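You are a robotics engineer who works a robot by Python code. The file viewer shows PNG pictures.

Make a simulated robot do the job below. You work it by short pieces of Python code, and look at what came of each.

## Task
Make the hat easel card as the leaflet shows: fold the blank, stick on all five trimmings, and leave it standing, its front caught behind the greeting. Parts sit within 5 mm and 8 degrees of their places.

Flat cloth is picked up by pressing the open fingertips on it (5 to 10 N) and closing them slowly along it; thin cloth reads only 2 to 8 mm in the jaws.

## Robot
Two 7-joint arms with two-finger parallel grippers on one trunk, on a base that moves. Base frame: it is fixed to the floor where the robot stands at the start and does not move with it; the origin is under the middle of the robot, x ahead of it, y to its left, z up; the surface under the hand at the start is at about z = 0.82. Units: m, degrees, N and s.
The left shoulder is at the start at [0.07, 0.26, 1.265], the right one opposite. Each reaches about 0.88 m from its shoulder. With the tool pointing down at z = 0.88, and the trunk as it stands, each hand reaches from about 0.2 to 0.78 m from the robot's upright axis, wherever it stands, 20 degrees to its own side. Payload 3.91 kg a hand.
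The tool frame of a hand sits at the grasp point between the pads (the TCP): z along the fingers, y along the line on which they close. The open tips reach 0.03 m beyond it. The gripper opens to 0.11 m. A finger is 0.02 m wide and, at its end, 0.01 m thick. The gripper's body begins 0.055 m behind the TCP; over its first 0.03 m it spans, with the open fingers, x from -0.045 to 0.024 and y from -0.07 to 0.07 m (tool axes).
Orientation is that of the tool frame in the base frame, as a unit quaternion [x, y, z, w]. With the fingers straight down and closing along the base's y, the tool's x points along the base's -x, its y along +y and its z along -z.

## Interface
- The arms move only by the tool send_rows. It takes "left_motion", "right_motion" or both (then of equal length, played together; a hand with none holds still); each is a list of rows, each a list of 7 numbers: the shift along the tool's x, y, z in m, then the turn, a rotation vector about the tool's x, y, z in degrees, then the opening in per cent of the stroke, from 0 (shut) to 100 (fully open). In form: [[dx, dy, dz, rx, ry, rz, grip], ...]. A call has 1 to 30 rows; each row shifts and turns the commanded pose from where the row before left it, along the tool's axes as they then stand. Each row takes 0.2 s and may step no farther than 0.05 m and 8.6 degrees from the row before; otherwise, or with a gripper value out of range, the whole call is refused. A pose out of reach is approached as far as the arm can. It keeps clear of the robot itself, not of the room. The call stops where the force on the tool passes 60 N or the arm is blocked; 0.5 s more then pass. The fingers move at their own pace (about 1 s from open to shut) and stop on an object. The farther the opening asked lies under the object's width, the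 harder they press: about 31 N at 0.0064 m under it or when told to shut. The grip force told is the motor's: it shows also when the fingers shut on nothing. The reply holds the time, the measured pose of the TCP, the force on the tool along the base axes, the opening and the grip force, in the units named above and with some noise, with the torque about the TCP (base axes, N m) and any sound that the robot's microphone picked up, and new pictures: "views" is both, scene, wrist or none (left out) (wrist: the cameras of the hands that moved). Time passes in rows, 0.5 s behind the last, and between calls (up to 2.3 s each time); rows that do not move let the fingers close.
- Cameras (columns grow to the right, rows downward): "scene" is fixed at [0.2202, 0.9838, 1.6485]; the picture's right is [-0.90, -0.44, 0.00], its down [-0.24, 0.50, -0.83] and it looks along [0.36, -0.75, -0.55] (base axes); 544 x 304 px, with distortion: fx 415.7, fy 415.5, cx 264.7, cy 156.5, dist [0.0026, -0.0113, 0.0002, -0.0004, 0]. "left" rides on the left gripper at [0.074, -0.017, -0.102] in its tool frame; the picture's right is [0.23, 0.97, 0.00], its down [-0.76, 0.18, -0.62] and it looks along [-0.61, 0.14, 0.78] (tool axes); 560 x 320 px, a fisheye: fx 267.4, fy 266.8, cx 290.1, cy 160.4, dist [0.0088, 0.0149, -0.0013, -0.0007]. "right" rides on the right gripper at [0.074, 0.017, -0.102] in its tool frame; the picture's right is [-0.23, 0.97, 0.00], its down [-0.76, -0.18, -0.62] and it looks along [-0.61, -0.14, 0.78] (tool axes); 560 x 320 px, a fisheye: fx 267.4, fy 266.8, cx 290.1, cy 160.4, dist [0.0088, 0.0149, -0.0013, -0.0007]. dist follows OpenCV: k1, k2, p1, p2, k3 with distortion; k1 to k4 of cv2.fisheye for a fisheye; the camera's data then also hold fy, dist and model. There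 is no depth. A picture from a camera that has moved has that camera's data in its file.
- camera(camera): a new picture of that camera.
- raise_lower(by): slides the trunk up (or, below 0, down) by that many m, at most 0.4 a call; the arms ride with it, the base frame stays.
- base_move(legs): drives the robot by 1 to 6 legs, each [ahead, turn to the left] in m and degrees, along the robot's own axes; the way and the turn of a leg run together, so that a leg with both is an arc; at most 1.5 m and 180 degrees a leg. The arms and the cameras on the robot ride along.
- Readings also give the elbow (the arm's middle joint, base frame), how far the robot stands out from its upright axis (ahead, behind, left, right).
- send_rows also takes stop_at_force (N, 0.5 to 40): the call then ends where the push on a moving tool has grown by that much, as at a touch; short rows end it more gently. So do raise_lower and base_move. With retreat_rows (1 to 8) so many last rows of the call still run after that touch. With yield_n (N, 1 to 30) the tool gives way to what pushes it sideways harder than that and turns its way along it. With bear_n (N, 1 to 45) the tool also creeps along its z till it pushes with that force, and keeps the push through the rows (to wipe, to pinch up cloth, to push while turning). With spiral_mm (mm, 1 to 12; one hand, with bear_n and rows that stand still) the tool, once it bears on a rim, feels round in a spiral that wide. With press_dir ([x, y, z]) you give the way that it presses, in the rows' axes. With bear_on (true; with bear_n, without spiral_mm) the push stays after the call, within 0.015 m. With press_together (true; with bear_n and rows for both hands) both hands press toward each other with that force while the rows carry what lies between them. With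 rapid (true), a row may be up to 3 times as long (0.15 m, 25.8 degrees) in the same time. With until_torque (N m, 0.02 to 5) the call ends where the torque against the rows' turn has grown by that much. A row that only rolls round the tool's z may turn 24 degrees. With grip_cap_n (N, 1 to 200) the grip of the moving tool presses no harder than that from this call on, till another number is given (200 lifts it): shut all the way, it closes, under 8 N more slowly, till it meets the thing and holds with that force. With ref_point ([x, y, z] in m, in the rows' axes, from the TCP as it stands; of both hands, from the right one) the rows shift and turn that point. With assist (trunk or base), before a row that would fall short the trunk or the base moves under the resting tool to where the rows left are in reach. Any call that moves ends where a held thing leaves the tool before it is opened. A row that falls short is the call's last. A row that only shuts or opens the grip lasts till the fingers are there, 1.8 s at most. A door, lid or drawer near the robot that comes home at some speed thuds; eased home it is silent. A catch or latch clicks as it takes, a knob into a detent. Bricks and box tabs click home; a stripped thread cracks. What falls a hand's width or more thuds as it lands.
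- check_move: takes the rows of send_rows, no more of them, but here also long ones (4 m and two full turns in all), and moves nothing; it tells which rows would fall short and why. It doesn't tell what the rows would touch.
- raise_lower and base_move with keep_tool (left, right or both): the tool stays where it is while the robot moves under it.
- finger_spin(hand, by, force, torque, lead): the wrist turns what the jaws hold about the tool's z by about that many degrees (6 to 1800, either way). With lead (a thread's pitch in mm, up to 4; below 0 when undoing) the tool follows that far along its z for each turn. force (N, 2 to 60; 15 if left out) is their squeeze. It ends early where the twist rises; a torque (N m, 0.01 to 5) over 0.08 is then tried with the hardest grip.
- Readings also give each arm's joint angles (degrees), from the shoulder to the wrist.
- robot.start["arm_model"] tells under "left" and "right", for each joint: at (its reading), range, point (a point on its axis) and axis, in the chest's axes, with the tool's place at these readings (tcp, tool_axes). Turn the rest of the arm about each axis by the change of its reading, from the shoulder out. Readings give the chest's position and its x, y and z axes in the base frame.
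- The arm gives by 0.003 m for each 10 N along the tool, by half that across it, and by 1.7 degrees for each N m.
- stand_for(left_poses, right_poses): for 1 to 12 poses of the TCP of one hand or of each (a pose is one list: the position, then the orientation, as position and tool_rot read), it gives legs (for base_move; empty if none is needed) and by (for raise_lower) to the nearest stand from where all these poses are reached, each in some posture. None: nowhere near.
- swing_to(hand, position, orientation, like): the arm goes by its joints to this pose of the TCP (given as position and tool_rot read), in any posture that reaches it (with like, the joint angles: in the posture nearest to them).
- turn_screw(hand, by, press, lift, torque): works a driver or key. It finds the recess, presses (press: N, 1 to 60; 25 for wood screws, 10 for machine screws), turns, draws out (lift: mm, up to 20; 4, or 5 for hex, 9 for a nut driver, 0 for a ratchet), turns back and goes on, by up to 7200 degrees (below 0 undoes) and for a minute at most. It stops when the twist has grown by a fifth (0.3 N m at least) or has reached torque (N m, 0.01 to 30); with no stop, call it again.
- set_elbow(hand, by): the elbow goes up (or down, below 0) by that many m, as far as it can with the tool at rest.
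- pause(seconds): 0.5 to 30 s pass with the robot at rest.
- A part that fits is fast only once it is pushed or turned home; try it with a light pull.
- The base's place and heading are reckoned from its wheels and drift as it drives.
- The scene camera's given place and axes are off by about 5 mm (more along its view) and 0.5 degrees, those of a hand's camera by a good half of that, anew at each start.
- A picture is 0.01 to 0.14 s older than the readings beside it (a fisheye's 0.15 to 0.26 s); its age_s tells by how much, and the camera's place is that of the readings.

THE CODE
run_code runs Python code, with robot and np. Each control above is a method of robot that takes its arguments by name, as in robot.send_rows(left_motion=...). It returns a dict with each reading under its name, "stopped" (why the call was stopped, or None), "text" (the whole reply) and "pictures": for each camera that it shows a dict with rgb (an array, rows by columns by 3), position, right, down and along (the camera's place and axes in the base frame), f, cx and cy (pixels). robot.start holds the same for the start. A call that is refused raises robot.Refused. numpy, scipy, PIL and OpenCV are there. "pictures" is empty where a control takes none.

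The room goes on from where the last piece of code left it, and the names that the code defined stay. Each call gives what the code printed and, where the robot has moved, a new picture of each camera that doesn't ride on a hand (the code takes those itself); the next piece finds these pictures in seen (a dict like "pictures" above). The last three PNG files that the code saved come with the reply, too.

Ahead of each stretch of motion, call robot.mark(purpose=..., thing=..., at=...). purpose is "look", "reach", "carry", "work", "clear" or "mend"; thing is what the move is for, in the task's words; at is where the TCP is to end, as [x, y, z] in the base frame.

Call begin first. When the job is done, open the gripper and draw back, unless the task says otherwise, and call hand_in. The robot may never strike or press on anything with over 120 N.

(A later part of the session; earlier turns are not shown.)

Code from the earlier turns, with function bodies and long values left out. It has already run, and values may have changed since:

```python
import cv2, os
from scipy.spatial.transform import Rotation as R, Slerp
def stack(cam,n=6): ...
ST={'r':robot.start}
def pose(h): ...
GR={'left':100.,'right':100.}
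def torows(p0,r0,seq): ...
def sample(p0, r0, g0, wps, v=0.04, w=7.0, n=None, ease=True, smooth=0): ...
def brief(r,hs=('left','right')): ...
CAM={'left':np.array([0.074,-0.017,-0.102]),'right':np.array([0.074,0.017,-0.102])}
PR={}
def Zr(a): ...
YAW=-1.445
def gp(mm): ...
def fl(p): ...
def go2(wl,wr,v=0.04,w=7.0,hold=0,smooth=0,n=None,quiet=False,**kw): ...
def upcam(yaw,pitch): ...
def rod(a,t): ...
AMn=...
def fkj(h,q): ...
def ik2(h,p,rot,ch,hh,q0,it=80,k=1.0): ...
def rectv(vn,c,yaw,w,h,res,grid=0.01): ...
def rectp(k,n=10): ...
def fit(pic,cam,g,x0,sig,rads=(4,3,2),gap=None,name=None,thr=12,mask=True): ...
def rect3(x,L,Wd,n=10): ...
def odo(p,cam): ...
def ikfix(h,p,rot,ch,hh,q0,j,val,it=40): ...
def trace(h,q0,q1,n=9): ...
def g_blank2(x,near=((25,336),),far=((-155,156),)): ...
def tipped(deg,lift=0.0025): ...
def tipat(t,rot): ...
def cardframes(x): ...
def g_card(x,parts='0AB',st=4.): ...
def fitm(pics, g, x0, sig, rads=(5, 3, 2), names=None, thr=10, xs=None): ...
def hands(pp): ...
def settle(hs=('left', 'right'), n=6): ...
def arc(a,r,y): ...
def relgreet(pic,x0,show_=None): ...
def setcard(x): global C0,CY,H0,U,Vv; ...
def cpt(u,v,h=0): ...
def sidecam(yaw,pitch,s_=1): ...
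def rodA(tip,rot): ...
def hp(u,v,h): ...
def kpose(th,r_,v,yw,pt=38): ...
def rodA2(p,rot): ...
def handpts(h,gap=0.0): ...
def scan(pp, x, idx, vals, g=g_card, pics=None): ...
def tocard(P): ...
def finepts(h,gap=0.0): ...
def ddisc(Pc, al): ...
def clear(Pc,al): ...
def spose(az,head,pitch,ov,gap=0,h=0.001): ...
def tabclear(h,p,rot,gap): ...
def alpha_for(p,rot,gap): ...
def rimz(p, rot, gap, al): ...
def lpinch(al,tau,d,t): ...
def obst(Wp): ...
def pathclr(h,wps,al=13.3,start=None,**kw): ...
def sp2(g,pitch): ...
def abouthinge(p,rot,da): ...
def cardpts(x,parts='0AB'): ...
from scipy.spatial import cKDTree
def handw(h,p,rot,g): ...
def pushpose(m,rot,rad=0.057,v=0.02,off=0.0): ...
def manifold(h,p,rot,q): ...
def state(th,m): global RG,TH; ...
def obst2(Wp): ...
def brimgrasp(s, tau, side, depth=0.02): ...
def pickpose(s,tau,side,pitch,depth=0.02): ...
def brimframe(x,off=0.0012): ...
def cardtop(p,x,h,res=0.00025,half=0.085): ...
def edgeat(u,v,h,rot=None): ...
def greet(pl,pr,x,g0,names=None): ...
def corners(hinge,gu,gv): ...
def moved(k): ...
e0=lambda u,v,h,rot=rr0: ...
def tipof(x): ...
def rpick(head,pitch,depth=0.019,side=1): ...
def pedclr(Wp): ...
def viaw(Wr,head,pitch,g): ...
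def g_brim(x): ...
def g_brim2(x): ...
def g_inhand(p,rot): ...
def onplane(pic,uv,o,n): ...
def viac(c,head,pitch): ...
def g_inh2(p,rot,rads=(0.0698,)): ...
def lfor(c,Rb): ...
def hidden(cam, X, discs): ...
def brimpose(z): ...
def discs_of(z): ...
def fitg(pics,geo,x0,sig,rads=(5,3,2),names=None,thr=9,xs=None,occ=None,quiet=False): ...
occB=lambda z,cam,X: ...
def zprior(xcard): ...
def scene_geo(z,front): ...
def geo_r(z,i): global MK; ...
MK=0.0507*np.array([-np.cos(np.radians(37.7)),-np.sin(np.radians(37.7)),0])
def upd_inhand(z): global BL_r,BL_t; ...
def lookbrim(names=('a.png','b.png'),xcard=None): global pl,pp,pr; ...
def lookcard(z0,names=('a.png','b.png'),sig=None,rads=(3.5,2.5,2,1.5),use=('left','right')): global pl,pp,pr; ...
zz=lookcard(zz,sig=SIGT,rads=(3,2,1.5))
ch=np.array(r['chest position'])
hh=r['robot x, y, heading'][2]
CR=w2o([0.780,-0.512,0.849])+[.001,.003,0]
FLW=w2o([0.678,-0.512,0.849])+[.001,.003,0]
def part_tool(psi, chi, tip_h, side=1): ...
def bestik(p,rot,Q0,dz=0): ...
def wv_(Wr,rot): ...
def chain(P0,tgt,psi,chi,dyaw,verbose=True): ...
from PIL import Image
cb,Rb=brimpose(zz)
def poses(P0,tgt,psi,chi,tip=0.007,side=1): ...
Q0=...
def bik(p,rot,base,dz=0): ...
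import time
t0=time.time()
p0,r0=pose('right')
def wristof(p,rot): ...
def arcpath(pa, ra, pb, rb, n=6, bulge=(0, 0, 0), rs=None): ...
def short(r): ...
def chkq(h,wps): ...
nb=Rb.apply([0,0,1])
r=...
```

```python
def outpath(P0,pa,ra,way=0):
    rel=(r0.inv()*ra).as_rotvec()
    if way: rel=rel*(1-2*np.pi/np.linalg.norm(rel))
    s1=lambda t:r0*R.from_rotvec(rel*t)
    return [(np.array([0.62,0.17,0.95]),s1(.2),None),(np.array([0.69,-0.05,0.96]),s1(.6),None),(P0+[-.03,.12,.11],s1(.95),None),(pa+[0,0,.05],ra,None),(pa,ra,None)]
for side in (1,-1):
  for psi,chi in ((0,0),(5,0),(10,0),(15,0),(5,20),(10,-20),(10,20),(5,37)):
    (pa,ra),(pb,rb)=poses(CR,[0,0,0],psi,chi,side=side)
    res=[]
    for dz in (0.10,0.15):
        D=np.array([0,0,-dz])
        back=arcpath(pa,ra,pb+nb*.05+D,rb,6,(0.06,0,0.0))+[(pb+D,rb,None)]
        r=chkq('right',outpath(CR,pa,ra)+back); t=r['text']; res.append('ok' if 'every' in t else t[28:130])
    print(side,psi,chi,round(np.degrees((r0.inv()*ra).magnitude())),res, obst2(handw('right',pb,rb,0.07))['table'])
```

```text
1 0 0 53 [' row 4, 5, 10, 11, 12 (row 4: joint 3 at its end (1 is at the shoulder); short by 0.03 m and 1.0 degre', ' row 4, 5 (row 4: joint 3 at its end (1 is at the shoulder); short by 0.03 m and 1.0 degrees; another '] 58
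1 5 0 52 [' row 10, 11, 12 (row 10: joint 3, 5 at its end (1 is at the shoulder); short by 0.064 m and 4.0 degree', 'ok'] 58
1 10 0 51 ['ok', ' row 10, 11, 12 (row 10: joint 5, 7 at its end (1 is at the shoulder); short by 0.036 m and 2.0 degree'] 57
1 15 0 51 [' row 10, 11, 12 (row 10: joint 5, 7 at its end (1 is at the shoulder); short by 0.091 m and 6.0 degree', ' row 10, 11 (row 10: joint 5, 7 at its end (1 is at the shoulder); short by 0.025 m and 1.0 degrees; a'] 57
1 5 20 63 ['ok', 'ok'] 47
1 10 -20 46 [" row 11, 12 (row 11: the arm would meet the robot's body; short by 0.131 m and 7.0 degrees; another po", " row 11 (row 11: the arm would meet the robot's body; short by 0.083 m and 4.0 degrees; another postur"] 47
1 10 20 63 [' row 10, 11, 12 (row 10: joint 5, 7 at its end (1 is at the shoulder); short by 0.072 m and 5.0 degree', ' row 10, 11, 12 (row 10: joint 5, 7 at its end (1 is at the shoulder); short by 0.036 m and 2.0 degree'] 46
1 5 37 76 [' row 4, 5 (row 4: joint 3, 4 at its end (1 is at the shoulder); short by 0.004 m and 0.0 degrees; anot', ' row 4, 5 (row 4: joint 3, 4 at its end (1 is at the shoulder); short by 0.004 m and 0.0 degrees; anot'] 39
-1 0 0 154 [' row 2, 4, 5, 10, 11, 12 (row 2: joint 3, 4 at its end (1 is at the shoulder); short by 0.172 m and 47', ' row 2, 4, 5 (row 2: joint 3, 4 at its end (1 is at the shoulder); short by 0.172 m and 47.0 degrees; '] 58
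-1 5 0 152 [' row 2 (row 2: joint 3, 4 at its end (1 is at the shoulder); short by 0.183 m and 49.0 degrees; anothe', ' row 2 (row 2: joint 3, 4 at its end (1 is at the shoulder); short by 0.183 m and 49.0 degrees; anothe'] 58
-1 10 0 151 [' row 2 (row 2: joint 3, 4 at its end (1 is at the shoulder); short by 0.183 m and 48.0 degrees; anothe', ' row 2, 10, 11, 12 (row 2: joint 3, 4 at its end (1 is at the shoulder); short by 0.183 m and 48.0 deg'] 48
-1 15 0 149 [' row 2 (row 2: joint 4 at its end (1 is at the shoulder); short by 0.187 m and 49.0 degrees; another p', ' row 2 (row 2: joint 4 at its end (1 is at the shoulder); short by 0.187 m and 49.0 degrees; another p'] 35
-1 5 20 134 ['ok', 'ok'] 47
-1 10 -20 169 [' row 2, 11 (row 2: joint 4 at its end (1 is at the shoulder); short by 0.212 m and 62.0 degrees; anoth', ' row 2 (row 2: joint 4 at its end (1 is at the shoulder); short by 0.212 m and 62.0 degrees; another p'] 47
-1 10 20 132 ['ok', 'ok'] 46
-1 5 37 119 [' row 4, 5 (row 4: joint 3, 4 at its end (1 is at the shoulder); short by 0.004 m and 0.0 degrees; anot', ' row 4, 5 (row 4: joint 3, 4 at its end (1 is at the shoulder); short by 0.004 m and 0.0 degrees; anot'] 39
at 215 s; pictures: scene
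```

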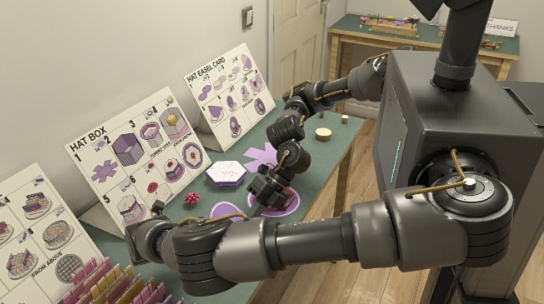

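```python
print(AMn['right']['ax'].round(2), AMn['right']['pt'].round(3), AMn['right']['at'], AMn['right']['tcp'])
def manif(p,rot,q,dz,step=14,n=12):
    c=ch+[0,0,dz]; out=[]; lo,hi=AMn['right']['rg'].T
    for s_ in (1,-1):
        qq=np.array(q,float); qq,e,el=ikfix('right',p,rot,c,hh,qq,0,qq[0]); L=[]; prev=None
        if s_==-1: L.append((qq.round(0),e,el))
        for k in range(n):
            a,M,J,pts=fkj('right',qq); nn=np.linalg.svd(J)[2][-1]
            if prev is None: nn*=s_*np.sign(nn[0])
            elif nn@prev<0: nn=-nn
            prev=nn; j=np.abs(nn).argmax(); qq=qq+nn*step; qq,e,el=ikfix('right',p,rot,c,hh,qq,j,qq[j],15); L.append((qq.round(0),e,el))
        out=L[::-1] if s_==1 else out+L
    for qq,e,el in out: print('   ',qq,e,el,'margin',np.minimum(qq-lo,hi-qq).min())
(pa,ra),(pb,rb)=poses(CR,[0,0,0],8,10)
b=(0.1715,0.2093,19.1)
print('place'); manif(pb,rb,[50,8,-114,91,-40,-100,-19],0.15,step=20,n=9)
print('pick'); manif(pa,ra,[70,69,-131,20,-35,50,-85],0.0,step=25,n=8)
```

```text
[[ 0.   -1.    0.  ]
 [ 0.41 -0.   -0.91]
 [ 0.63 -0.73  0.28]
 [-0.14  0.25  0.96]
 [ 0.75 -0.6   0.27]
 [ 0.63  0.78  0.  ]
 [ 0.   -0.   -1.  ]] [[ 0.07  -0.188  0.   ]
 [ 0.07  -0.26   0.   ]
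 [ 0.141 -0.342  0.032]
 [ 0.331 -0.515  0.105]
 [ 0.504 -0.358  0.089]
 [ 0.52  -0.371  0.014]
 [ 0.52  -0.371 -0.041]] [ 114.28   46.55 -111.59  100.1   -83.65   15.56  141.27] [ 0.52   -0.3709 -0.1757]
place
    [  56.   -8. -162.   82.   95. -107. -118.] 0.0 [0.58 0.14 1.18] margin -15.0
    [  56.   -4. -155.   86.   80. -102. -109.] 0.0 [0.59 0.12 1.18] margin -8.0
    [  57.   -0. -150.   89.   65. -100.  -98.] 0.0 [0.6  0.1  1.18] margin -3.0
    [  58.    2. -145.   92.   49.  -98.  -87.] 0.0 [0.61 0.09 1.19] margin 2.0
    [  57.    5. -140.   93.   33.  -98.  -77.] 0.0 [0.62 0.08 1.19] margin 7.0
    [  57.    7. -134.   95.   17.  -97.  -66.] 0.0 [0.62 0.07 1.19] margin 13.0
    [  56.    8. -129.   95.    1.  -97.  -56.] 0.0 [0.62 0.06 1.18] margin 18.0
    [  54.    9. -123.   95.  -15.  -97.  -45.] 0.0 [0.61 0.05 1.18] margin 18.0
    [  52.    9. -117.   94.  -31.  -98.  -35.] 0.0 [0.61 0.05 1.17] margin 17.0
    [  50.    9. -111.   92.  -46.  -98.  -24.] 0.0 [0.6  0.05 1.16] margin 17.0
    [  47.    8. -106.   90.  -62. -100.  -14.] 0.0 [0.59 0.06 1.15] margin 15.0
    [  45.    6. -101.   86.  -77. -102.   -3.] 0.0 [0.57 0.06 1.14] margin 7.0
    [  41.    4.  -94.   82.  -92. -106.    7.] 0.0 [0.55 0.07 1.12] margin -8.0
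    [  35.    3.  -84.   78. -107. -114.   12.] 0.0 [0.53 0.07 1.1 ] margin -23.0
    [  29.    2.  -72.   74. -116. -123.   12.] 0.0 [0.5  0.07 1.09] margin -32.0
    [  23.   -1.  -59.   71. -124. -133.    8.] 0.0 [0.47 0.07 1.07] margin -40.0
    [  18.   -4.  -46.   69. -131. -143.    3.] 0.0 [0.43 0.08 1.06] margin -47.0
    [  14.   -9.  -33.   66. -138. -153.   -3.] 0.0 [0.41 0.09 1.06] margin -54.0
    [  11.  -14.  -20.   63. -145. -162.  -10.] 0.0 [0.38 0.11 1.06] margin -61.0
pick
    [  69.   68. -135.   17.  -33.   56.  -92.] 5.7 [ 0.58 -0.27  1.16] margin 12.0
    [  54.   62. -133.   -2.  -18.   70.  -78.] 0.0 [ 0.57 -0.27  1.13] margin -4.0
    [  47.   62. -133.   -6.   -0.   73.  -61.] 0.0 [ 0.55 -0.27  1.11] margin -8.0
    [  47.   64. -138.   -3.   15.   71.  -46.] 0.0 [ 0.54 -0.29  1.12] margin -5.0
    [  57.   68. -154.    9.   26.   63.  -36.] 0.0 [ 0.54 -0.3   1.15] margin -7.0
    [  70.   69. -166.   20.   22.   57.  -40.] 0.0 [ 0.55 -0.31  1.19] margin -19.0
    [  78.   70. -164.   27.    5.   55.  -56.] 0.0 [ 0.56 -0.3   1.21] margin -17.0
    [  77.   70. -154.   26.  -11.   55.  -70.] 0.0 [ 0.56 -0.3   1.2 ] margin -7.0
    [  70.   68. -142.   19.  -23.   58.  -82.] 0.0 [ 0.57 -0.29  1.19] margin 5.0
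    [  63.   63. -129.    7.  -40.   60.  -99.] 9.2 [ 0.58 -0.26  1.13] margin 5.0
    [  46.   60. -131.  -10.   -6.   75.  -66.] 4.0 [ 0.55 -0.27  1.1 ] margin -12.0
    [  46.   63. -136.   -4.   12.   72.  -49.] 0.0 [ 0.54 -0.28  1.12] margin -6.0
    [  57.   68. -155.    9.   29.   62.  -33.] 1.4 [ 0.54 -0.31  1.16] margin -8.0
    [  74.   69. -171.   23.   23.   55.  -39.] 3.4 [ 0.56 -0.31  1.21] margin -24.0
    [  77.   70. -166.   26.    9.   55.  -52.] 0.0 [ 0.56 -0.3   1.2 ] margin -19.0
    [  77.   70. -157.   26.   -8.   55.  -68.] 0.0 [ 0.56 -0.3   1.2 ] margin -10.0
    [  69.   68. -141.   18.  -24.   58.  -83.] 0.0 [ 0.57 -0.29  1.18] margin 6.0
at 215 s; pictures: none, as the robot has not moved
```

```python
def fkw(q,dz=0,h='right',c=None):
    a,M,J,pts=fkj(h,q); Z=Zr(hh); c=ch+[0,0,dz] if c is None else c
    return Z.apply(a)+c, Z*R.from_matrix(M), Z.apply(pts[3])+c
def jpath(pa,ra,qa,pb,rb,qb,dz,n=10,bump=np.zeros(7),h='right'):
    qa=np.array(qa,float); qb=np.array(qb,float); A=fkw(qa,dz,h); B=fkw(qb,dz,h); out=[]
    ea,eb=pa-A[0],pb-B[0]; wa,wb=(ra*A[1].inv()).as_rotvec(),(rb*B[1].inv()).as_rotvec()
    for t in np.linspace(0,1,n+1)[1:]:
        p,rot,el=fkw(qa+(qb-qa)*t+4*t*(1-t)*np.array(bump),dz,h); out.append((p+ea*(1-t)+eb*t,R.from_rotvec(wa*(1-t)+wb*t)*rot,None))
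    return out
def down(wps,dz): return [(p-[0,0,dz],r_,g) for p,r_,g in wps]
for psi,chi in ((12,0),(15,0),(12,10)):
  for dz in (0.12,0.15):
    (pa,ra),(pb,rb)=poses(CR,[0,0,0],psi,chi)
    qa=ik2('right',pa,ra,ch,hh,[70,69,-131,20,-35,50,-85]); hv=pb+nb*.05; qb=ik2('right',hv,rb,ch+[0,0,dz],hh,[54,9,-123,100,-15,-100,-45])
    jp=jpath(pa+[0,0,dz],ra,qa[0],hv,rb,qb[0],dz,10)
    r=chkq('right',outpath(CR,pa,ra)+down(jp+[(pb,rb,None)],dz)); print(psi,chi,dz,qa[:3],qb[:3],r['text'][:200])
for p,rot,g in jp: print(p.round(3),rot.apply([0,0,1]).round(2),obst2(handw('right',p,rot,0.06)))
```

```text
12 0 0.12 (array([  71.,   72., -124.,   24.,  -40.,   44.,  -90.]), 0.0, 22) (array([  51.,   10., -115.,  106.,  -21., -113.,  -38.]), 0.0, 2) every row is in reach
12 0 0.15 (array([  71.,   72., -124.,   24.,  -40.,   44.,  -90.]), 0.0, 22) (array([  50.,    9., -117.,  101.,  -25., -110.,  -31.]), 0.0, 5) every row is in reach
15 0 0.12 (array([  70.,   76., -114.,   30.,  -42.,   37.,  -94.]), 0.0, 28) (array([  52.,    8., -118.,  105.,  -21., -115.,  -34.]), 1.4, 0) right hand would fall short: row 15 (row 15: the arm would meet the robot's body; short by 0.012 m and 1.0 degrees; another posture of the arm reaches the last pose; with assist the robot looks for a 
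15 0 0.15 (array([  70.,   76., -114.,   30.,  -42.,   37.,  -94.]), 0.0, 28) (array([  50.,    7., -119.,   99.,  -26., -112.,  -28.]), 0.0, 3) every row is in reach
12 10 0.12 (array([  69.,   70., -129.,   21.,  -33.,   51.,  -95.]), 0.0, 18) (array([  52.,   11., -116.,  107.,  -24., -112.,  -44.]), 0.0, 3) every row is in reach
12 10 0.15 (array([  69.,   70., -129.,   21.,  -33.,   51.,  -95.]), 0.0, 18) (array([  50.,    9., -117.,  102.,  -28., -109.,  -37.]), 0.0, 6) every row is in reach
[ 0.805 -0.452  0.971] [ 0.16 -0.08 -0.98] {'table': 117, 'rack': 899, 'leaf': 122, 'ring': 431, 'lid': 394, 'pom': 590}
[ 0.828 -0.383  0.914] [ 0.16 -0.18 -0.97] {'table': 56, 'rack': 813, 'leaf': 76, 'ring': 351, 'lid': 303, 'pom': 502}
[ 0.84  -0.303  0.867] [ 0.21 -0.26 -0.94] {'table': 6, 'rack': 717, 'leaf': 43, 'ring': 266, 'lid': 208, 'pom': 406}
[ 0.839 -0.214  0.831] [ 0.29 -0.3  -0.91] {'table': -33, 'rack': 611, 'leaf': 27, 'ring': 171, 'lid': 107, 'pom': 307}
[ 0.825 -0.12   0.807] [ 0.41 -0.3  -0.86] {'table': -58, 'rack': 510, 'leaf': 29, 'ring': 75, 'lid': 11, 'pom': 215}
[ 0.798 -0.024  0.8  ] [ 0.53 -0.26 -0.81] {'table': -66, 'rack': 422, 'leaf': 50, 'ring': -6, 'lid': -38, 'pom': 135}
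[0.757 0.069 0.808] [ 0.64 -0.18 -0.75] {'table': -57, 'rack': 348, 'leaf': 92, 'ring': -31, 'lid': -54, 'pom': 90}
[0.706 0.154 0.834] [ 0.74 -0.08 -0.67] {'table': -27, 'rack': 280, 'leaf': 151, 'ring': -6, 'lid': 22, 'pom': 86}
[0.647 0.225 0.876] [ 0.82  0.03 -0.58] {'table': 20, 'rack': 230, 'leaf': 223, 'ring': 45, 'lid': 115, 'pom': 125}
[0.586 0.277 0.932] [ 0.87  0.13 -0.48] {'table': 84, 'rack': 196, 'leaf': 303, 'ring': 114, 'lid': 203, 'pom': 199}
at 215 s; pictures: scene
```

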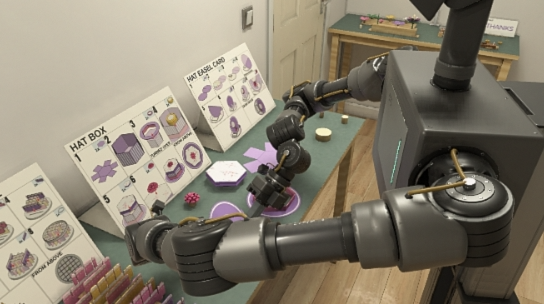

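```python
def carry(pa,ra,qa,hv,rb,qb,dz,n=10,bulge=(0.06,0,0.0),mix=1.0):
    jp=jpath(pa,ra,qa,hv,rb,qb,dz,n); sl=Slerp([0,1],R.concatenate([ra,rb])); out=[]
    for t,(p,rot,g) in zip(np.linspace(0,1,n+1)[1:],jp):
        r_=sl(t); r_=R.from_rotvec((rot*r_.inv()).as_rotvec()*mix)*r_
        out.append((pa+(hv-pa)*t+4*t*(1-t)*np.array(bulge),r_,None))
    return out
for psi,chi in ((6,0),(8,0),(10,0),(8,10)):
  dz=0.16
  (pa,ra),(pb,rb)=poses(CR,[0,0,0],psi,chi)
  qa=ik2('right',pa,ra,ch,hh,[70,69,-131,20,-35,50,-85]); hv=pb+nb*.035+[0,0,.015]; qb=ik2('right',hv,rb,ch+[0,0,dz],hh,[54,9,-123,100,-15,-100,-45])
  res=[]
  for mix in (0,0.5,1.0):
    for bul in ((0.03,0,0),(0.06,0,0),(0.06,0,-.025)):
        jp=carry(pa+[0,0,dz],ra,qa[0],hv,rb,qb[0],dz,10,bul,mix)
        t=chkq('right',outpath(CR,pa,ra)+down(jp+[(pb,rb,None)],dz))['text']; res.append('ok' if 'every' in t else t[t.find('(')+1:t.find('(')+26])
  print(psi,chi,qa[:3],qb[:3],res)
```

```text
6 0 (array([  67.,   65., -142.,   13.,  -25.,   61.,  -72.]), 0.0, 5) (array([  49.,   12., -112.,  102.,  -23., -104.,  -38.]), 0.0, 11) ['ok', 'ok', 'ok', 'row 13: joint 3, 5 at its', 'row 13: joint 3, 5 at its', 'row 15: the arm would mee', 'row 13: joint 3, 5 at its', 'row 13: joint 3, 5 at its', 'row 14: joint 3, 5 at its']
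8 0 (array([  69.,   67., -137.,   17.,  -32.,   55.,  -80.]), 0.0, 10) (array([  50.,   11., -113.,  101.,  -24., -106.,  -35.]), 0.0, 9) ['row 13: joint 3, 5 at its', 'ok', 'ok', 'row 13: joint 3, 5 at its', 'row 15: the arm would mee', 'row 15: the arm would mee', 'row 13: joint 3, 5 at its', 'row 13: joint 3, 5 at its', 'row 13: joint 3, 5 at its']
10 0 (array([  71.,   69., -131.,   20.,  -36.,   50.,  -86.]), 0.0, 16) (array([  50.,   10., -115.,  100.,  -25., -107.,  -32.]), 0.0, 8) ['row 13: joint 5, 7 at its', 'row 13: joint 5, 7 at its', 'row 14: joint 5, 7 at its', 'row 12: joint 3, 5 at its', 'row 14: the arm would mee', 'ok', 'row 12: joint 3, 5 at its', 'row 13: joint 3, 5 at its', 'row 13: joint 3, 5 at its']
8 10 (array([  67.,   67., -139.,   15.,  -26.,   59.,  -85.]), 0.0, 8) (array([  50.,   11., -114.,  102.,  -27., -105.,  -42.]), 0.0, 10) ['row 13: joint 5, 7 at its', 'row 13: joint 3, 5 at its', 'row 13: joint 3, 5 at its', 'row 13: joint 3, 5 at its', 'row 15: the arm would mee', 'ok', 'row 13: joint 3, 5 at its', 'row 13: joint 3, 5 at its', 'row 13: joint 3, 5 at its']
at 215 s; pictures: scene
```

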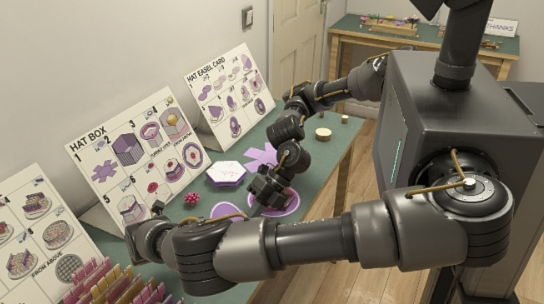

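```python
for nm,P0,tgt,psi,chi,dz in (('crown',CR,[0,0,0],8,15,0.0),('crown',CR,[0,0,0],8,15,0.12),('flower',FLW,MK,8,37.7,0.05)):
    (pa,ra),(pb,rb)=poses(P0,tgt,psi,chi,side=-1)
    q=ik2('right',pb,rb,ch+[0,0,dz],hh,[-14,-3,-36,94,44,-21,-38]); print(nm,dz,q); manif(pb,rb,q[0],dz,step=14,n=7)
    print('pick',ik2('right',pa,ra,ch+[0,0,min(dz,0.05)],hh,[70,69,-131,20,-35,50,95]))
```

```text
crown 0.0 (array([ -6., -19., -41., 118.,  73., -33., -61.]), 0.0, 4, array([0.26, 0.12, 0.91]))
    [ 33.  -1. -91. 111. 142. -51. -62.] 0.0 [0.51 0.09 0.95] margin -58.0
    [ 28.  -1. -84. 112. 132. -48. -60.] 0.0 [0.48 0.08 0.93] margin -48.0
    [ 22.  -2. -77. 113. 122. -46. -58.] 0.0 [0.45 0.07 0.92] margin -38.0
    [ 16.  -3. -70. 114. 112. -43. -58.] 0.0 [0.41 0.07 0.9 ] margin -28.0
    [ 10.  -6. -63. 115. 103. -40. -58.] 0.0 [0.38 0.08 0.9 ] margin -19.0
    [  4.  -9. -56. 116.  93. -38. -58.] 0.0 [0.34 0.08 0.9 ] margin -9.0
    [ -1. -14. -49. 117.  83. -35. -60.] 0.0 [0.3 0.1 0.9] margin 1.0
    [ -6. -19. -42. 118.  74. -33. -61.] 0.0 [0.26 0.11 0.91] margin 4.0
    [-11. -24. -35. 118.  64. -31. -63.] 0.0 [0.23 0.14 0.93] margin -1.0
    [-15. -30. -29. 119.  55. -30. -65.] 0.0 [0.2  0.16 0.95] margin -7.0
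    [-18. -37. -23. 119.  45. -28. -67.] 0.0 [0.18 0.19 0.97] margin -14.0
    [-21. -44. -16. 119.  35. -27. -69.] 0.0 [0.17 0.22 1.  ] margin -21.0
    [-24. -51. -10. 120.  26. -26. -72.] 0.0 [0.16 0.24 1.03] margin -28.0
    [-25. -58.  -3. 120.  16. -26. -74.] 0.0 [0.17 0.27 1.07] margin -35.0
    [-24. -65.   6. 120.   7. -25. -76.] 0.0 [0.17 0.3  1.1 ] margin -42.0
pick (array([  65.,   67., -140.,   14.,  -21.,   61.,   94.]), 0.0, 7, array([ 0.57, -0.29,  1.17]))
crown 0.12 (array([ -5.,  -7., -46.,  97.,  62., -29., -27.]), 0.0, 16, array([0.29, 0.04, 1.01]))
    [  31.    4. -108.   86.  112.  -66.   -8.] 0.0 [0.5  0.05 1.05] margin -28.0
    [ 26.   6. -99.  88. 104. -60.  -9.] 0.0 [0.48 0.03 1.04] margin -20.0
    [ 21.   6. -90.  90.  97. -54. -10.] 0.0 [0.45 0.02 1.03] margin -13.0
    [ 15.   5. -81.  91.  90. -48. -13.] 0.0 [0.42 0.02 1.02] margin -6.0
    [ 10.   4. -72.  93.  84. -43. -15.] 0.0 [0.39 0.02 1.01] margin 0.0
    [  4.   1. -63.  94.  77. -38. -19.] 0.0 [0.36 0.02 1.01] margin 7.0
    [ -0.  -2. -55.  95.  70. -34. -22.] 0.0 [0.32 0.03 1.01] margin 14.0
    [ -5.  -6. -46.  97.  63. -30. -26.] 0.0 [0.29 0.04 1.01] margin 17.0
    [ -9. -11. -38.  98.  55. -26. -31.] 0.0 [0.26 0.06 1.02] margin 12.0
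    [-13. -17. -30.  99.  47. -22. -35.] 0.0 [0.23 0.09 1.03] margin 6.0
    [-16. -22. -22.  99.  39. -20. -40.] 0.0 [0.21 0.11 1.04] margin 1.0
    [-18. -29. -15. 100.  31. -18. -44.] 0.0 [0.19 0.14 1.06] margin -6.0
    [-19. -35.  -7. 100.  23. -16. -49.] 0.0 [0.18 0.17 1.08] margin -12.0
    [-19. -41.   1. 101.  15. -15. -54.] 0.0 [0.18 0.2  1.1 ] margin -18.0
    [-18. -47.  10. 101.   7. -14. -58.] 0.0 [0.18 0.23 1.12] margin -24.0
pick (array([  44.,   62., -131.,    2.,    2.,   65.,  116.]), 17.0, 0, array([ 0.55, -0.3 ,  1.2 ]))
flower 0.05 (array([-12.,  -5., -42., 113.,  61., -34., -60.]), 0.0, 18, array([0.25, 0.02, 0.94]))
    [  27.    9. -101.  106.  122.  -55.  -52.] 0.0 [0.49 0.01 0.97] margin -38.0
    [ 21.  10. -93. 107. 113. -52. -51.] 0.0 [ 0.46 -0.    0.96] margin -29.0
    [ 16.  10. -85. 109. 105. -49. -51.] 0.0 [ 0.43 -0.01  0.95] margin -21.0
    [ 10.   9. -76. 110.  96. -45. -52.] 0.0 [ 0.4  -0.02  0.94] margin -12.0
    [  4.   7. -68. 111.  88. -42. -53.] 0.0 [ 0.36 -0.02  0.94] margin -4.0
    [ -2.   4. -59. 112.  79. -39. -55.] 0.0 [ 0.32 -0.01  0.93] margin 5.0
    [ -7.  -0. -51. 112.  70. -37. -58.] 0.0 [0.29 0.   0.94] margin 14.0
    [-12.  -5. -43. 113.  62. -34. -60.] 0.0 [0.25 0.02 0.94] margin 18.0
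    [-16. -11. -35. 114.  53. -32. -63.] 0.0 [0.22 0.04 0.95] margin 12.0
    [-20. -17. -28. 114.  44. -30. -66.] 0.0 [0.19 0.07 0.97] margin 6.0
    [-23. -23. -21. 115.  35. -29. -69.] 0.0 [0.17 0.1  0.98] margin 0.0
    [-25. -30. -13. 115.  26. -28. -72.] 0.0 [0.16 0.13 1.01] margin -7.0
    [-26. -37.  -6. 115.  17. -27. -75.] 0.0 [0.15 0.17 1.03] margin -14.0
    [-26. -44.   2. 115.   9. -26. -79.] 0.0 [0.15 0.2  1.05] margin -21.0
    [-25. -51.  11. 115.   0. -26. -82.] 0.0 [0.16 0.23 1.08] margin -28.0
pick (array([  51.,   82., -105.,   39.,  -38.,   40.,   50.]), 0.0, 37, array([ 0.5 , -0.34,  1.25]))
at 215 s; pictures: none, as the robot has not moved
```

```python
def ikb(p,rot,base,dz,q0,it=35): return ik2('right',p,rot,np.array([base[0],base[1],1.2626+dz]),base[2],q0,it=it)
(pa,ra),(pb,rb)=poses(CR,[0,0,0],5,15); (pa2,ra2),(pb2,rb2)=poses(FLW,MK,5,37.7)
def evalstand(base,dz):
    o=[]
    for p,rot,seeds in ((pa,ra,[[70,69,-111,40,-35,30,-85]]),(pa2,ra2,[[60,80,-100,60,-45,20,-125]]),(pb+nb*.04,rb,[[50,10,-110,80,0,-70,-100],[20,0,-70,80,50,-50,-160]]),(pb2+nb*.04,rb2,[[50,10,-110,80,0,-70,-120]])):
        o.append(min((ikb(p,rot,base,dz,s) for s in seeds),key=lambda a:a[1]*10-a[2]))
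    return o
res=[]
for hdg in (10,20,30,45):
  for sx in (0.18,0.24,0.30):
    for sy in (-0.12,-0.18,-0.24):
      for dz in (0.0,0.08):
        b=np.array([sx,sy,0])-Zr(hdg).apply([0.07,-0.26,0]); base=(b[0],b[1],hdg)
        o=evalstand(base,dz); sc=min(min(a[2]-a[1]*5 for a in o),min(100-abs(a[0][5]) for a in o))
        res.append((sc,np.round(base,3),dz,(sx,sy),o))
res.sort(key=lambda a:-a[0])
for sc,base,dz,S_,o in res[:14]: print(sc,base,dz,S_,*[a[0] for a in o])
```

```text
13.0 [ 0.049 -0.05  30.   ] 0.08 (0.24, -0.24) [  67.   67. -111.   41.  -47.   23.  -87.] [  54.   85.  -96.   75.  -44.    8. -103.] [ 53.  -4. -88.  64.   0. -86. -94.] [  51.    1.  -93.   72.    1.  -87. -112.]
13.0 [ 0.007 -0.106 45.   ] 0.08 (0.24, -0.24) [  52.   80. -106.   46.  -37.   27.  -76.] [  40.   95. -102.   78.  -24.   14.  -89.] [ 53.   8. -79.  64.   0. -86. -93.] [  50.   13.  -83.   72.    1.  -87. -112.]
11.0 [ 0.085 -0.02  20.   ] 0.08 (0.24, -0.24) [  71.   57. -113.   40.  -50.   22.  -90.] [  62.   76.  -97.   73.  -50.    5. -107.] [ 52. -12. -94.  64.   1. -86. -94.] [  51.   -7.  -99.   72.    2.  -87. -112.]
11.0 [-0.053 -0.106 45.   ] 0.0 (0.18, -0.24) [  72.   70. -131.   21.  -45.   48.  -82.] [  55.   96.  -92.   68.  -50.   18. -103.] [  54.    9.  -70.   65.   33.  -85. -135.] [  52.   17.  -70.   77.   -7.  -89. -118.]
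8.0 [ 0.126  0.064 10.   ] 0.08 (0.24, -0.18) [  71.   43. -135.   21.  -38.   43.  -86.] [  68.   67. -102.   61.  -53.   10. -119.] [  52.  -10. -103.   79.    3.  -92.  -93.] [  52.   -6. -109.   85.    3.  -92. -110.]
8.0 [ 0.085  0.04  20.   ] 0.08 (0.24, -0.18) [  68.   52. -131.   22.  -38.   43.  -85.] [  61.   76.  -99.   62.  -49.   13. -116.] [ 53.  -2. -96.  79.   2. -92. -93.] [  52.    2. -103.   85.    4.  -92. -110.]
8.0 [-0.011 -0.05  30.   ] 0.0 (0.18, -0.24) [  79.   55. -139.   20.  -45.   49.  -83.] [  75.   82.  -99.   64.  -62.   10. -111.] [  58.   -0.  -76.   68.   -6.  -87. -100.] [  54.    5.  -79.   77.   -7.  -89. -118.]
8.0 [ 0.049  0.01  30.   ] 0.08 (0.24, -0.18) [  63.   62. -125.   24.  -36.   43.  -83.] [  51.   85.  -97.   64.  -41.   17. -109.] [  51.    3.  -97.   75.   45.  -90. -128.] [  51.   10.  -97.   85.    4.  -92. -110.]
8.0 [ 0.007 -0.046 45.   ] 0.08 (0.24, -0.18) [  43.   77. -111.   31.  -26.   42.  -73.] [  34.   94. -106.   68.  -14.   24.  -88.] [  49.   14.  -88.   75.   46.  -90. -129.] [  48.   22.  -87.   85.    5.  -92. -111.]
5.0 [ 0.025 -0.02  20.   ] 0.0 (0.18, -0.24) [  81.   45. -142.   20.  -45.   49.  -83.] [  82.   72. -106.   64.  -63.   10. -112.] [  57.   -9.  -81.   68.   -6.  -87. -100.] [  54.   -3.  -85.   77.   -7.  -89. -118.]
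5.0 [ 0.145 -0.02  20.   ] 0.08 (0.3, -0.24) [  70.   70. -107.   64.  -49.    8.  -85.] [  56.   84.  -96.   87.  -46.   -1. -103.] [ 51. -14. -98.  70.   3. -94. -92.] [  49.   -9. -104.   77.    3.  -95. -109.]
5.0 [ 0.109 -0.05  30.   ] 0.08 (0.3, -0.24) [  64.   79. -105.   65.  -45.   11.  -81.] [ 48.  91. -97.  89. -36.   3. -98.] [ 52.  -6. -92.  70.   3. -94. -91.] [  50.   -2.  -97.   77.    4.  -95. -109.]
5.0 [ 0.067 -0.106 45.   ] 0.08 (0.3, -0.24) [  50.   90. -106.   68.  -31.   16.  -70.] [  38.   99. -107.   90.  -16.    7.  -86.] [  50.    2.  -89.   64.   47.  -92. -129.] [  49.   10.  -88.   77.    4.  -95. -110.]
3.0 [ 0.066  0.004 10.   ] 0.0 (0.18, -0.24) [  82.   36. -144.   20.  -45.   49.  -82.] [  85.   62. -110.   64.  -63.   10. -112.] [  56.  -17.  -87.   68.   -4.  -87. -102.] [  54.  -11.  -91.   78.   -5.  -89. -119.]
at 215 s; pictures: none, as the robot has not moved
```

```python
(pa,ra),(pb,rb)=poses(CR,[0,0,0],10,10); (pa2,ra2),(pb2,rb2)=poses(FLW,MK,8,30)
def evalstand(base,dz):
    o=[]
    for p,rot,seeds in ((pa2,ra2,[[60,80,-100,60,-45,20,-125]]),(pb+nb*.04,rb,[[50,10,-110,80,0,-70,-100],[20,0,-70,80,50,-50,-160]]),(pb,rb,[[50,10,-110,80,0,-70,-100]]),(pb2+nb*.04,rb2,[[50,10,-110,80,0,-70,-120]])):
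        o.append(min((ikb(p,rot,base,dz,s) for s in seeds),key=lambda a:a[1]*10-a[2]))
    return o
res=[]
for hdg in (20,35,50):
  for sx in (0.06,0.10,0.14,0.18):
    for sy in (-0.10,-0.15,-0.20,-0.25):
      for dz in (0.0,):
        b=np.array([sx,sy,0])-Zr(hdg).apply([0.07,-0.26,0]); base=(b[0],b[1],hdg)
        o=evalstand(base,dz); sc=min(min(a[2]-a[1]*5 for a in o),min(100-abs(a[0][5]) for a in o))
        res.append((sc,np.round(base,3),dz,(sx,sy),o))
res.sort(key=lambda a:-a[0])
for sc,base,dz,S_,o in res[:10]: print(sc,base,dz,S_,*[a[0] for a in o])
print('straight back')
for L,th in ((0.15,0),(0.2,0),(0.25,0),(0.3,0),(0.1,-20),(0.15,-15),(0.3,20),(0.35,30)):
    a=np.radians(19.1+th/2); base=(0.1715-L*np.cos(a),0.2093-L*np.sin(a),19.1+th); o=evalstand(base,0); print(L,th,np.round(base,3),*[(a[0].astype(int).tolist(),a[1]) for a in o])
```

```text
25.0 [-0.144 -0.136 50.   ] 0.0 (0.1, -0.25) [  58.   86.  -98.   41.  -51.   29. -102.] [ 61.  15. -71.  50.  -2. -72. -96.] [ 63.   9. -72.  31.  -2. -59. -95.] [  56.   21.  -69.   63.   -4.  -75. -114.]
21.0 [-0.144 -0.086 50.   ] 0.0 (0.1, -0.2) [  56.   83. -111.   29.  -42.   45. -100.] [  51.   19.  -61.   62.   33.  -74. -134.] [ 58.  21. -71.  54.  -2. -69. -95.] [  52.   29.  -68.   76.   -2.  -79. -114.]
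19.0 [-0.106 -0.027 35.   ] 0.0 (0.1, -0.2) [  76.   67. -128.   24.  -46.   45. -105.] [ 60.  11. -78.  66.  -2. -78. -96.] [ 60.   9. -79.  54.  -2. -69. -95.] [  55.   17.  -77.   76.   -3.  -79. -114.]
19.0 [-0.106 -0.077 35.   ] 0.0 (0.1, -0.25) [  77.   71. -110.   37.  -58.   26. -109.] [ 62.   2. -78.  50.  -3. -72. -96.] [ 63.  -4. -79.  31.  -2. -59. -95.] [  58.    9.  -77.   63.   -4.  -75. -113.]
19.0 [-0.066 -0.077 35.   ] 0.0 (0.14, -0.25) [  71.   82.  -97.   56.  -59.   14. -105.] [ 61.   3. -79.  58.  -1. -79. -95.] [ 61.  -0. -81.  46.  -1. -70. -94.] [  57.    9.  -80.   70.   -2.  -81. -113.]
19.0 [-0.104 -0.136 50.   ] 0.0 (0.14, -0.25) [ 52.  96. -95.  62. -43.  23. -92.] [ 59.  16. -72.  58.  -0. -79. -96.] [ 60.  13. -73.  46.  -1. -70. -94.] [  54.   21.  -71.   70.   -1.  -81. -114.]
15.0 [-0.015  0.02  20.   ] 0.0 (0.14, -0.2) [  81.   65. -110.   42.  -60.   21. -115.] [ 59.  -1. -88.  73.   0. -84. -96.] [ 59.  -3. -89.  63.   1. -76. -95.] [  56.    5.  -89.   82.    0.  -85. -113.]
15.0 [-0.066 -0.027 35.   ] 0.0 (0.14, -0.2) [  72.   80. -102.   44.  -58.   23. -113.] [ 59.  12. -80.  73.   0. -84. -96.] [ 59.  10. -81.  63.  -0. -76. -94.] [  55.   17.  -80.   82.    0.  -85. -114.]
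15.0 [-0.104 -0.086 50.   ] 0.0 (0.14, -0.2) [ 47.  95. -99.  53. -37.  32. -93.] [  51.   20.  -70.   69.   40.  -81. -134.] [ 56.  22. -72.  63.   1. -76. -95.] [  51.   29.  -71.   82.    2.  -85. -115.]
13.0 [-0.055  0.02  20.   ] 0.0 (0.1, -0.2) [  80.   53. -134.   23.  -47.   45. -105.] [ 60.  -2. -85.  66.  -1. -78. -97.] [ 60.  -5. -86.  54.  -1. -69. -96.] [  57.    5.  -86.   76.   -2.  -79. -114.]
straight back
0.15 0 [ 0.03  0.16 19.1 ] ([70, 62, -143, 14, -25, 62, -98], 0.0) ([61, 18, -99, 105, 6, -97, -91], 0.0) ([60, 17, -99, 97, 7, -89, -92], 0.0) ([61, 22, -105, 110, 7, -94, -106], 0.0)
0.2 0 [-0.017  0.144 19.1  ] ([63, 57, -145, 4, 0, 69, -72], 56.8) ([59, 17, -92, 96, 4, -89, -95], 0.0) ([59, 16, -92, 88, 4, -82, -95], 0.0) ([57, 22, -95, 102, 5, -87, -113], 0.0)
0.25 0 [-0.065  0.127 19.1  ] ([67, 55, -143, 6, 0, 66, -68], 76.5) ([52, 12, -84, 84, 35, -79, -134], 0.0) ([59, 13, -87, 76, 0, -73, -96], 0.0) ([56, 20, -87, 93, -1, -80, -115], 0.0)
0.3 0 [-0.112  0.111 19.1  ] ([68, 52, -143, 6, 0, 65, -64], 92.4) ([60, 11, -82, 74, -4, -73, -98], 0.0) ([60, 8, -84, 62, -3, -64, -97], 0.0) ([57, 17, -83, 82, -6, -72, -115], 0.0)
0.1 -20 [ 0.073  0.193 -0.9  ] ([82, 44, -147, 22, -1, 59, -73], 89.1) ([61, 1, -103, 99, 4, -90, -95], 0.0) ([60, 0, -104, 90, 6, -83, -96], 0.0) ([61, 6, -107, 104, 5, -88, -111], 0.0)
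0.15 -15 [0.025 0.179 4.1  ] ([71, 42, -147, 2, 0, 70, -71], 92.6) ([60, 5, -97, 94, 3, -86, -97], 0.0) ([60, 3, -98, 85, 4, -78, -97], 0.0) ([59, 10, -100, 100, 3, -84, -114], 0.0)
0.3 20 [-0.091  0.063 39.1  ] ([35, 73, -120, 6, 1, 67, -69], 18.8) ([53, 28, -84, 90, 44, -87, -131], 0.0) ([54, 30, -79, 84, 3, -80, -95], 0.0) ([50, 36, -80, 99, 6, -86, -116], 0.0)
0.35 30 [-0.118  0.013 49.1  ] ([8, 75, -90, 3, 0, 69, -69], 8.0) ([48, 34, -75, 87, 43, -86, -132], 0.0) ([50, 36, -71, 82, 3, -79, -96], 0.0) ([45, 42, -71, 97, 8, -85, -118], 0.0)
at 215 s; pictures: none, as the robot has not moved
```

```python
(pa,ra),(pb,rb)=poses(CR,[0,0,0],4,10); (pa2,ra2),(pb2,rb2)=poses(FLW,MK,4,33)
def evalstand(base,dz):
    o=[]
    for p,rot,seeds in ((pa,ra,[[70,69,-111,40,-35,30,-85]]),(pa2,ra2,[[60,80,-100,60,-45,20,-125]]),(pb+nb*.035,rb,[[50,10,-110,80,0,-70,-100]]),(pb,rb,[[50,10,-110,80,0,-70,-100]]),(pb2+nb*.035,rb2,[[50,10,-110,80,0,-70,-120]])):
        o.append(min((ikb(p,rot,base,dz,s) for s in seeds),key=lambda a:a[1]*10-a[2]))
    return o
res=[]
for hdg in (35,45):
  for sx in (0.19,0.22,0.25):
    for sy in (-0.22,-0.26,-0.30):
      for dz in (0.0,0.04,0.08):
        b=np.array([sx,sy,0])-Zr(hdg).apply([0.07,-0.26,0]); base=(b[0],b[1],hdg)
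        o=evalstand(base,dz); sc=min(min(a[2]-a[1]*5 for a in o),min(100-abs(a[0][5]) for a in o))
        res.append((sc,np.round(base,3),dz,(sx,sy),o))
res.sort(key=lambda a:-a[0])
for sc,base,dz,S_,o in res[:16]: print(sc,base,dz,S_,*[a[0].astype(int).tolist() for a in o])
```

```text
19.0 [-0.043 -0.126 45.   ] 0.08 (0.19, -0.26) [56, 65, -128, 21, -27, 48, -60] [45, 88, -98, 66, -36, 17, -89] [55, 4, -74, 47, -1, -74, -92] [57, -1, -75, 30, -2, -63, -91] [52, 10, -78, 58, -1, -77, -111]
18.0 [-0.013 -0.126 45.   ] 0.08 (0.22, -0.26) [56, 74, -109, 37, -42, 31, -74] [44, 92, -99, 75, -32, 13, -86] [54, 4, -76, 52, 0, -79, -91] [55, 1, -76, 40, -1, -70, -90] [51, 9, -80, 62, 1, -82, -110]
17.0 [-0.016 -0.087 35.   ] 0.04 (0.19, -0.26) [72, 60, -129, 24, -45, 42, -77] [62, 84, -95, 68, -54, 10, -99] [57, -2, -76, 55, -3, -80, -94] [57, -5, -77, 44, -3, -72, -94] [53, 4, -80, 66, -3, -83, -113]
17.0 [-0.043 -0.126 45.   ] 0.04 (0.19, -0.26) [66, 70, -123, 26, -44, 42, -75] [51, 93, -96, 71, -44, 15, -92] [57, 6, -71, 55, -3, -80, -94] [58, 4, -72, 44, -3, -72, -93] [52, 12, -74, 66, -3, -83, -113]
17.0 [-0.043 -0.166 45.   ] 0.0 (0.19, -0.3) [79, 75, -115, 38, -59, 25, -82] [58, 95, -90, 79, -55, 9, -90] [61, 0, -68, 46, -5, -79, -96] [63, -3, -69, 32, -4, -69, -96] [56, 7, -70, 60, -6, -83, -115]
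16.0 [ 0.014 -0.087 35.   ] 0.08 (0.22, -0.26) [65, 65, -114, 34, -47, 29, -79] [53, 85, -96, 73, -44, 9, -95] [54, -4, -82, 52, 0, -79, -91] [55, -7, -82, 40, 0, -70, -91] [51, 1, -86, 62, 1, -82, -110]
16.0 [-0.013 -0.166 45.   ] 0.04 (0.22, -0.3) [68, 80, -107, 51, -52, 19, -75] [52, 95, -95, 84, -43, 7, -85] [59, -2, -72, 44, -3, -78, -93] [60, -7, -73, 28, -2, -67, -93] [54, 4, -76, 57, -2, -82, -112]
14.0 [ 0.014 -0.047 35.   ] 0.08 (0.22, -0.22) [62, 63, -125, 24, -37, 42, -74] [50, 85, -97, 67, -41, 14, -98] [53, 3, -83, 65, 1, -84, -92] [53, 2, -83, 56, 1, -77, -91] [50, 8, -88, 73, 3, -86, -110]
14.0 [ 0.044 -0.087 35.   ] 0.08 (0.25, -0.26) [64, 73, -107, 50, -48, 18, -77] [50, 89, -96, 81, -40, 6, -92] [53, -4, -83, 57, 1, -84, -91] [53, -7, -83, 46, 1, -76, -90] [50, 1, -88, 66, 3, -86, -110]
14.0 [-0.013 -0.086 45.   ] 0.08 (0.22, -0.22) [52, 72, -115, 28, -33, 42, -70] [40, 92, -101, 69, -26, 19, -87] [52, 11, -76, 65, 2, -84, -92] [52, 10, -77, 56, 1, -77, -91] [49, 16, -81, 73, 3, -86, -110]
14.0 [ 0.017 -0.126 45.   ] 0.08 (0.25, -0.26) [54, 82, -104, 53, -40, 22, -70] [42, 95, -101, 82, -28, 10, -83] [53, 4, -77, 57, 2, -84, -91] [54, 1, -77, 46, 1, -76, -90] [50, 8, -82, 66, 3, -86, -109]
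13.0 [ 0.014 -0.087 35.   ] 0.04 (0.22, -0.26) [73, 70, -113, 41, -54, 23, -82] [58, 89, -94, 77, -51, 7, -96] [56, -2, -78, 60, -1, -85, -94] [56, -4, -79, 50, -2, -77, -93] [52, 3, -82, 70, -1, -87, -112]
13.0 [-0.043 -0.086 45.   ] 0.04 (0.19, -0.22) [58, 69, -132, 18, -27, 54, -62] [48, 93, -98, 65, -40, 21, -95] [54, 14, -71, 68, -2, -85, -95] [54, 12, -72, 59, -3, -78, -94] [50, 18, -75, 76, -1, -87, -113]
13.0 [-0.013 -0.126 45.   ] 0.04 (0.22, -0.26) [65, 79, -108, 43, -50, 25, -78] [50, 97, -97, 79, -40, 12, -88] [55, 6, -72, 60, -1, -85, -94] [56, 5, -73, 50, -2, -77, -93] [52, 11, -76, 70, -1, -87, -112]
13.0 [ 0.017 -0.166 45.   ] 0.04 (0.25, -0.3) [66, 85, -104, 63, -51, 13, -70] [51, 99, -97, 91, -40, 4, -82] [57, -2, -74, 49, -1, -83, -93] [58, -5, -74, 37, -2, -74, -92] [53, 4, -77, 61, -1, -87, -111]
12.0 [-0.016 -0.087 35.   ] 0.0 (0.19, -0.26) [80, 63, -126, 28, -56, 36, -85] [68, 87, -93, 71, -62, 8, -101] [58, 0, -73, 61, -5, -86, -97] [59, -2, -74, 52, -5, -78, -96] [54, 5, -76, 72, -5, -88, -115]
at 215 s; pictures: none, as the robot has not moved
```

```python
pl0,rl0=pose('left'); p0,r0=pose('right'); zl=rl0.apply([0,0,1])
print('left axes',rl0.as_matrix().T.round(2))
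rl3=upcam(-35,40)
sl=Slerp([0,1],R.concatenate([rl0,rl3])); print('turn',np.degrees((rl0.inv()*rl3).magnitude()))
WL=[(pl0-zl*0.05,rl0,gp(8)),(pl0-zl*0.085+[-.015,0,.03],sl(.15),gp(20)),(np.array([0.61,0.47,1.03]),sl(.65),gp(50)),(np.array([0.56,0.48,1.05]),rl3,gp(60))]
print(chkq('left',WL)['text'])
q=ST['r']['left_joint angles']
for p,rot,g in WL:
    a=ik2('left',p,rot,ch,hh,q); q=a[0]; print(p.round(3),a,obst2(handw('left',p,rot,g*0.0011)))
# the right hand: up and back, turning toward the pick posture
rr1=upcam(10,70)
print('right axes',r0.as_matrix().T.round(2),np.degrees((r0.inv()*rr1).magnitude()))
def endbase(legs,b=(0.1714,0.2107,19.1),n=10):
    x,y,a=b; tr=[]
    for L,th in legs:
        for i in range(n):
            a+=th/n/2; x+=L/n*np.cos(np.radians(a)); y+=L/n*np.sin(np.radians(a)); a+=th/n/2; tr.append((x,y,a))
    return np.array(tr)
for legs in ([[-0.07,56],[-0.32,-33]],[[-0.05,50],[-0.34,-20]],[[-0.05,53],[-0.34,-28]]): print(legs,endbase(legs)[-1].round(3))
```

```text
left axes [[ 0.6  -0.46  0.66]
 [-0.76 -0.06  0.65]
 [-0.26 -0.89 -0.38]]
turn 61.8117877634269
every row is in reach
[0.692 0.393 0.937] (array([  79.,    8., -116.,   49.,  -26.,   73.,  -96.]), 0.0, 31, array([0.49, 0.62, 1.18])) {'table': 72, 'rack': 24, 'leaf': 191, 'ring': 235, 'lid': 263, 'pom': 190}
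[0.686 0.424 0.981] (array([  83.,   20., -106.,   67.,  -34.,   56.,  -98.]), 0.0, 41, array([0.46, 0.69, 1.21])) {'table': 124, 'rack': 56, 'leaf': 228, 'ring': 279, 'lid': 304, 'pom': 228}
[0.61 0.47 1.03] (array([ 84.,  46., -94., 114., -35.,   6., -85.]), 0.0, 30, array([0.34, 0.81, 1.23])) {'table': 175, 'rack': 131, 'leaf': 325, 'ring': 329, 'lid': 390, 'pom': 327}
[0.56 0.48 1.05] (array([ 88.,  51., -97., 138., -37., -30., -74.]), 0.0, 6, array([0.31, 0.82, 1.25])) {'table': 204, 'rack': 158, 'leaf': 379, 'ring': 345, 'lid': 418, 'pom': 371}
right axes [[ 0.87 -0.49 -0.  ]
 [-0.35 -0.62 -0.71]
 [ 0.34  0.62 -0.71]] 56.93148157022927
[[-0.07, 56], [-0.32, -33]] [-0.039 -0.108 42.1  ]
[[-0.05, 50], [-0.34, -20]] [-0.037 -0.113 49.1  ]
[[-0.05, 53], [-0.34, -28]] [-0.04 -0.11 44.1 ]
at 215 s; pictures: scene
```

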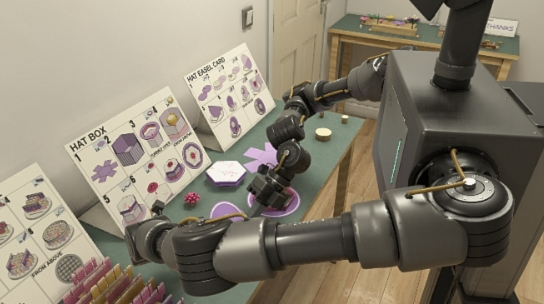

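```python
rl3=upcam(-52,28); sl=Slerp([0,1],R.concatenate([rl0,rl3]))
WL=[(pl0-zl*0.02,rl0,gp(13)),(pl0-zl*0.045+[0,0,.003],rl0,gp(13)),(pl0-zl*0.085+[-.005,0,.03],sl(.15),gp(13)),(np.array([0.68,0.55,1.03]),rl3,gp(13))]
rr1=Zr(-26)*ra
WR=[(p0+nb*0.02+[0,0,.005],r0,gp(0)),(np.array([0.60,0.19,1.01]),rr1,gp(76))]
print(chkq('left',WL)['text'],chkq('right',WR)['text'])
a=sample(pl0,rl0,GR['left'],WL,0.025,6.0,None,True,1); b_=sample(p0,r0,GR['right'],WR,0.025,6.0,len(a),True,1)
print(len(a))
cp=cardpts(zz[:8]); ang=np.radians(np.arange(0,360,4)); bp=np.vstack([cb+Rb.apply(np.c_[r_*np.cos(ang),r_*np.sin(ang),0*ang]) for r_ in np.arange(0.01,0.0701,0.005)])
T_=cKDTree(np.vstack([cp,bp]))
for (p,rot,g),(p2,rot2,g2) in zip(a,b_):
    A=handw('left',p,rot,g*.0011); B=handw('right',p2,rot2,g2*.0011)
    print(p.round(3),'card',round(T_.query(A)[0].min()*1000,1),round(T_.query(B)[0].min()*1000,1),'rack',obst2(A)['rack'],'hands',round(cKDTree(A).query(B)[0].min()*1000))
```

```text
every row is in reach every row is in reach
13
[0.683 0.362 0.924] card 3.6 43.4 rack 35 hands 69
[0.688 0.379 0.935] card 12.3 54.2 rack 33 hands 91
[0.692 0.397 0.95 ] card 34.8 61.1 rack 34 hands 113
[0.694 0.413 0.966] card 57.2 65.8 rack 45 hands 132
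[0.695 0.428 0.98 ] card 77.9 70.8 rack 53 hands 151
[0.693 0.445 0.989] card 96.0 74.6 rack 58 hands 168
[0.691 0.461 0.995] card 111.7 77.6 rack 67 hands 185
[0.689 0.477 1.001] card 126.9 80.5 rack 77 hands 203
[0.687 0.493 1.008] card 142.6 83.2 rack 87 hands 219
[0.685 0.509 1.014] card 158.7 85.8 rack 97 hands 237
[0.683 0.526 1.02 ] card 175.3 88.1 rack 100 hands 255
[0.681 0.54  1.026] card 190.2 89.8 rack 106 hands 270
[0.68 0.55 1.03] card 201.0 91.4 rack 110 hands 282
at 215 s; pictures: scene
```

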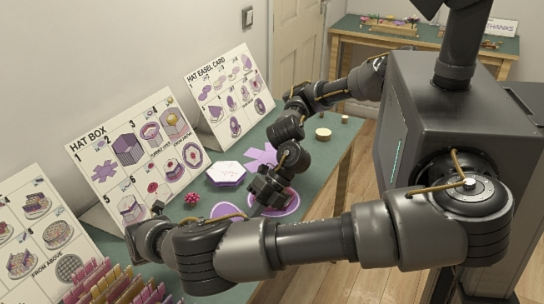

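```python
yl=rl0.apply([0,1,0])
WL=[(pl0-zl*0.012-yl*.0012,rl0,gp(13)),(pl0-zl*0.05-yl*.0015,rl0,gp(13)),(pl0-zl*0.085+[-.005,0,.03],sl(.15),gp(13)),(np.array([0.68,0.55,1.03]),rl3,gp(13))]
robot.mark(purpose='clear',thing='brim',at=[0.68,0.55,1.03])
r=go2(WL,WR,v=0.028,w=6.5,hold=2,smooth=0,views='none')
pp=settle()
for c in ('left','right'): Image.fromarray(cv2.resize(pp[c]['rgb'],None,fx=2.5,fy=2.5,interpolation=cv2.INTER_CUBIC)).save(c+'.png')
print(r['stands out'],r['left_elbow'],r['right_elbow'])
```

```text
t 218.2 stopped: None
  left p [0.6814, 0.5508, 1.0292] z [ 0.548 -0.693 -0.469] F [0.1, -0.6, 0.4] T [-0.01, -0.04, -0.03] gap 0.013 gf 0.0 q [87.7, 48.4, -108.6, 100.1, -10.9, 15.0, -104.1]
  right p [0.6007, 0.1896, 1.0108] z [ 0.067 -0.024 -0.997] F [0.0, -0.5, 0.7] T [0.03, 0.0, 0.0] gap 0.0759 gf 0.1 q [109.3, 19.3, -112.7, 132.1, -69.6, 1.1, 56.4]
  > left joints allow a turn about the tool's z of: [70.0, -290.0]
  > right joints allow a turn about the tool's z of: [110.0, -220.0]
[0.634, 0.284, 0.601, 0.436] [0.3213, 0.8184, 1.2388] [0.6888, 0.0072, 1.3719]
at 218 s; pictures: scene, left.png, right.png
```

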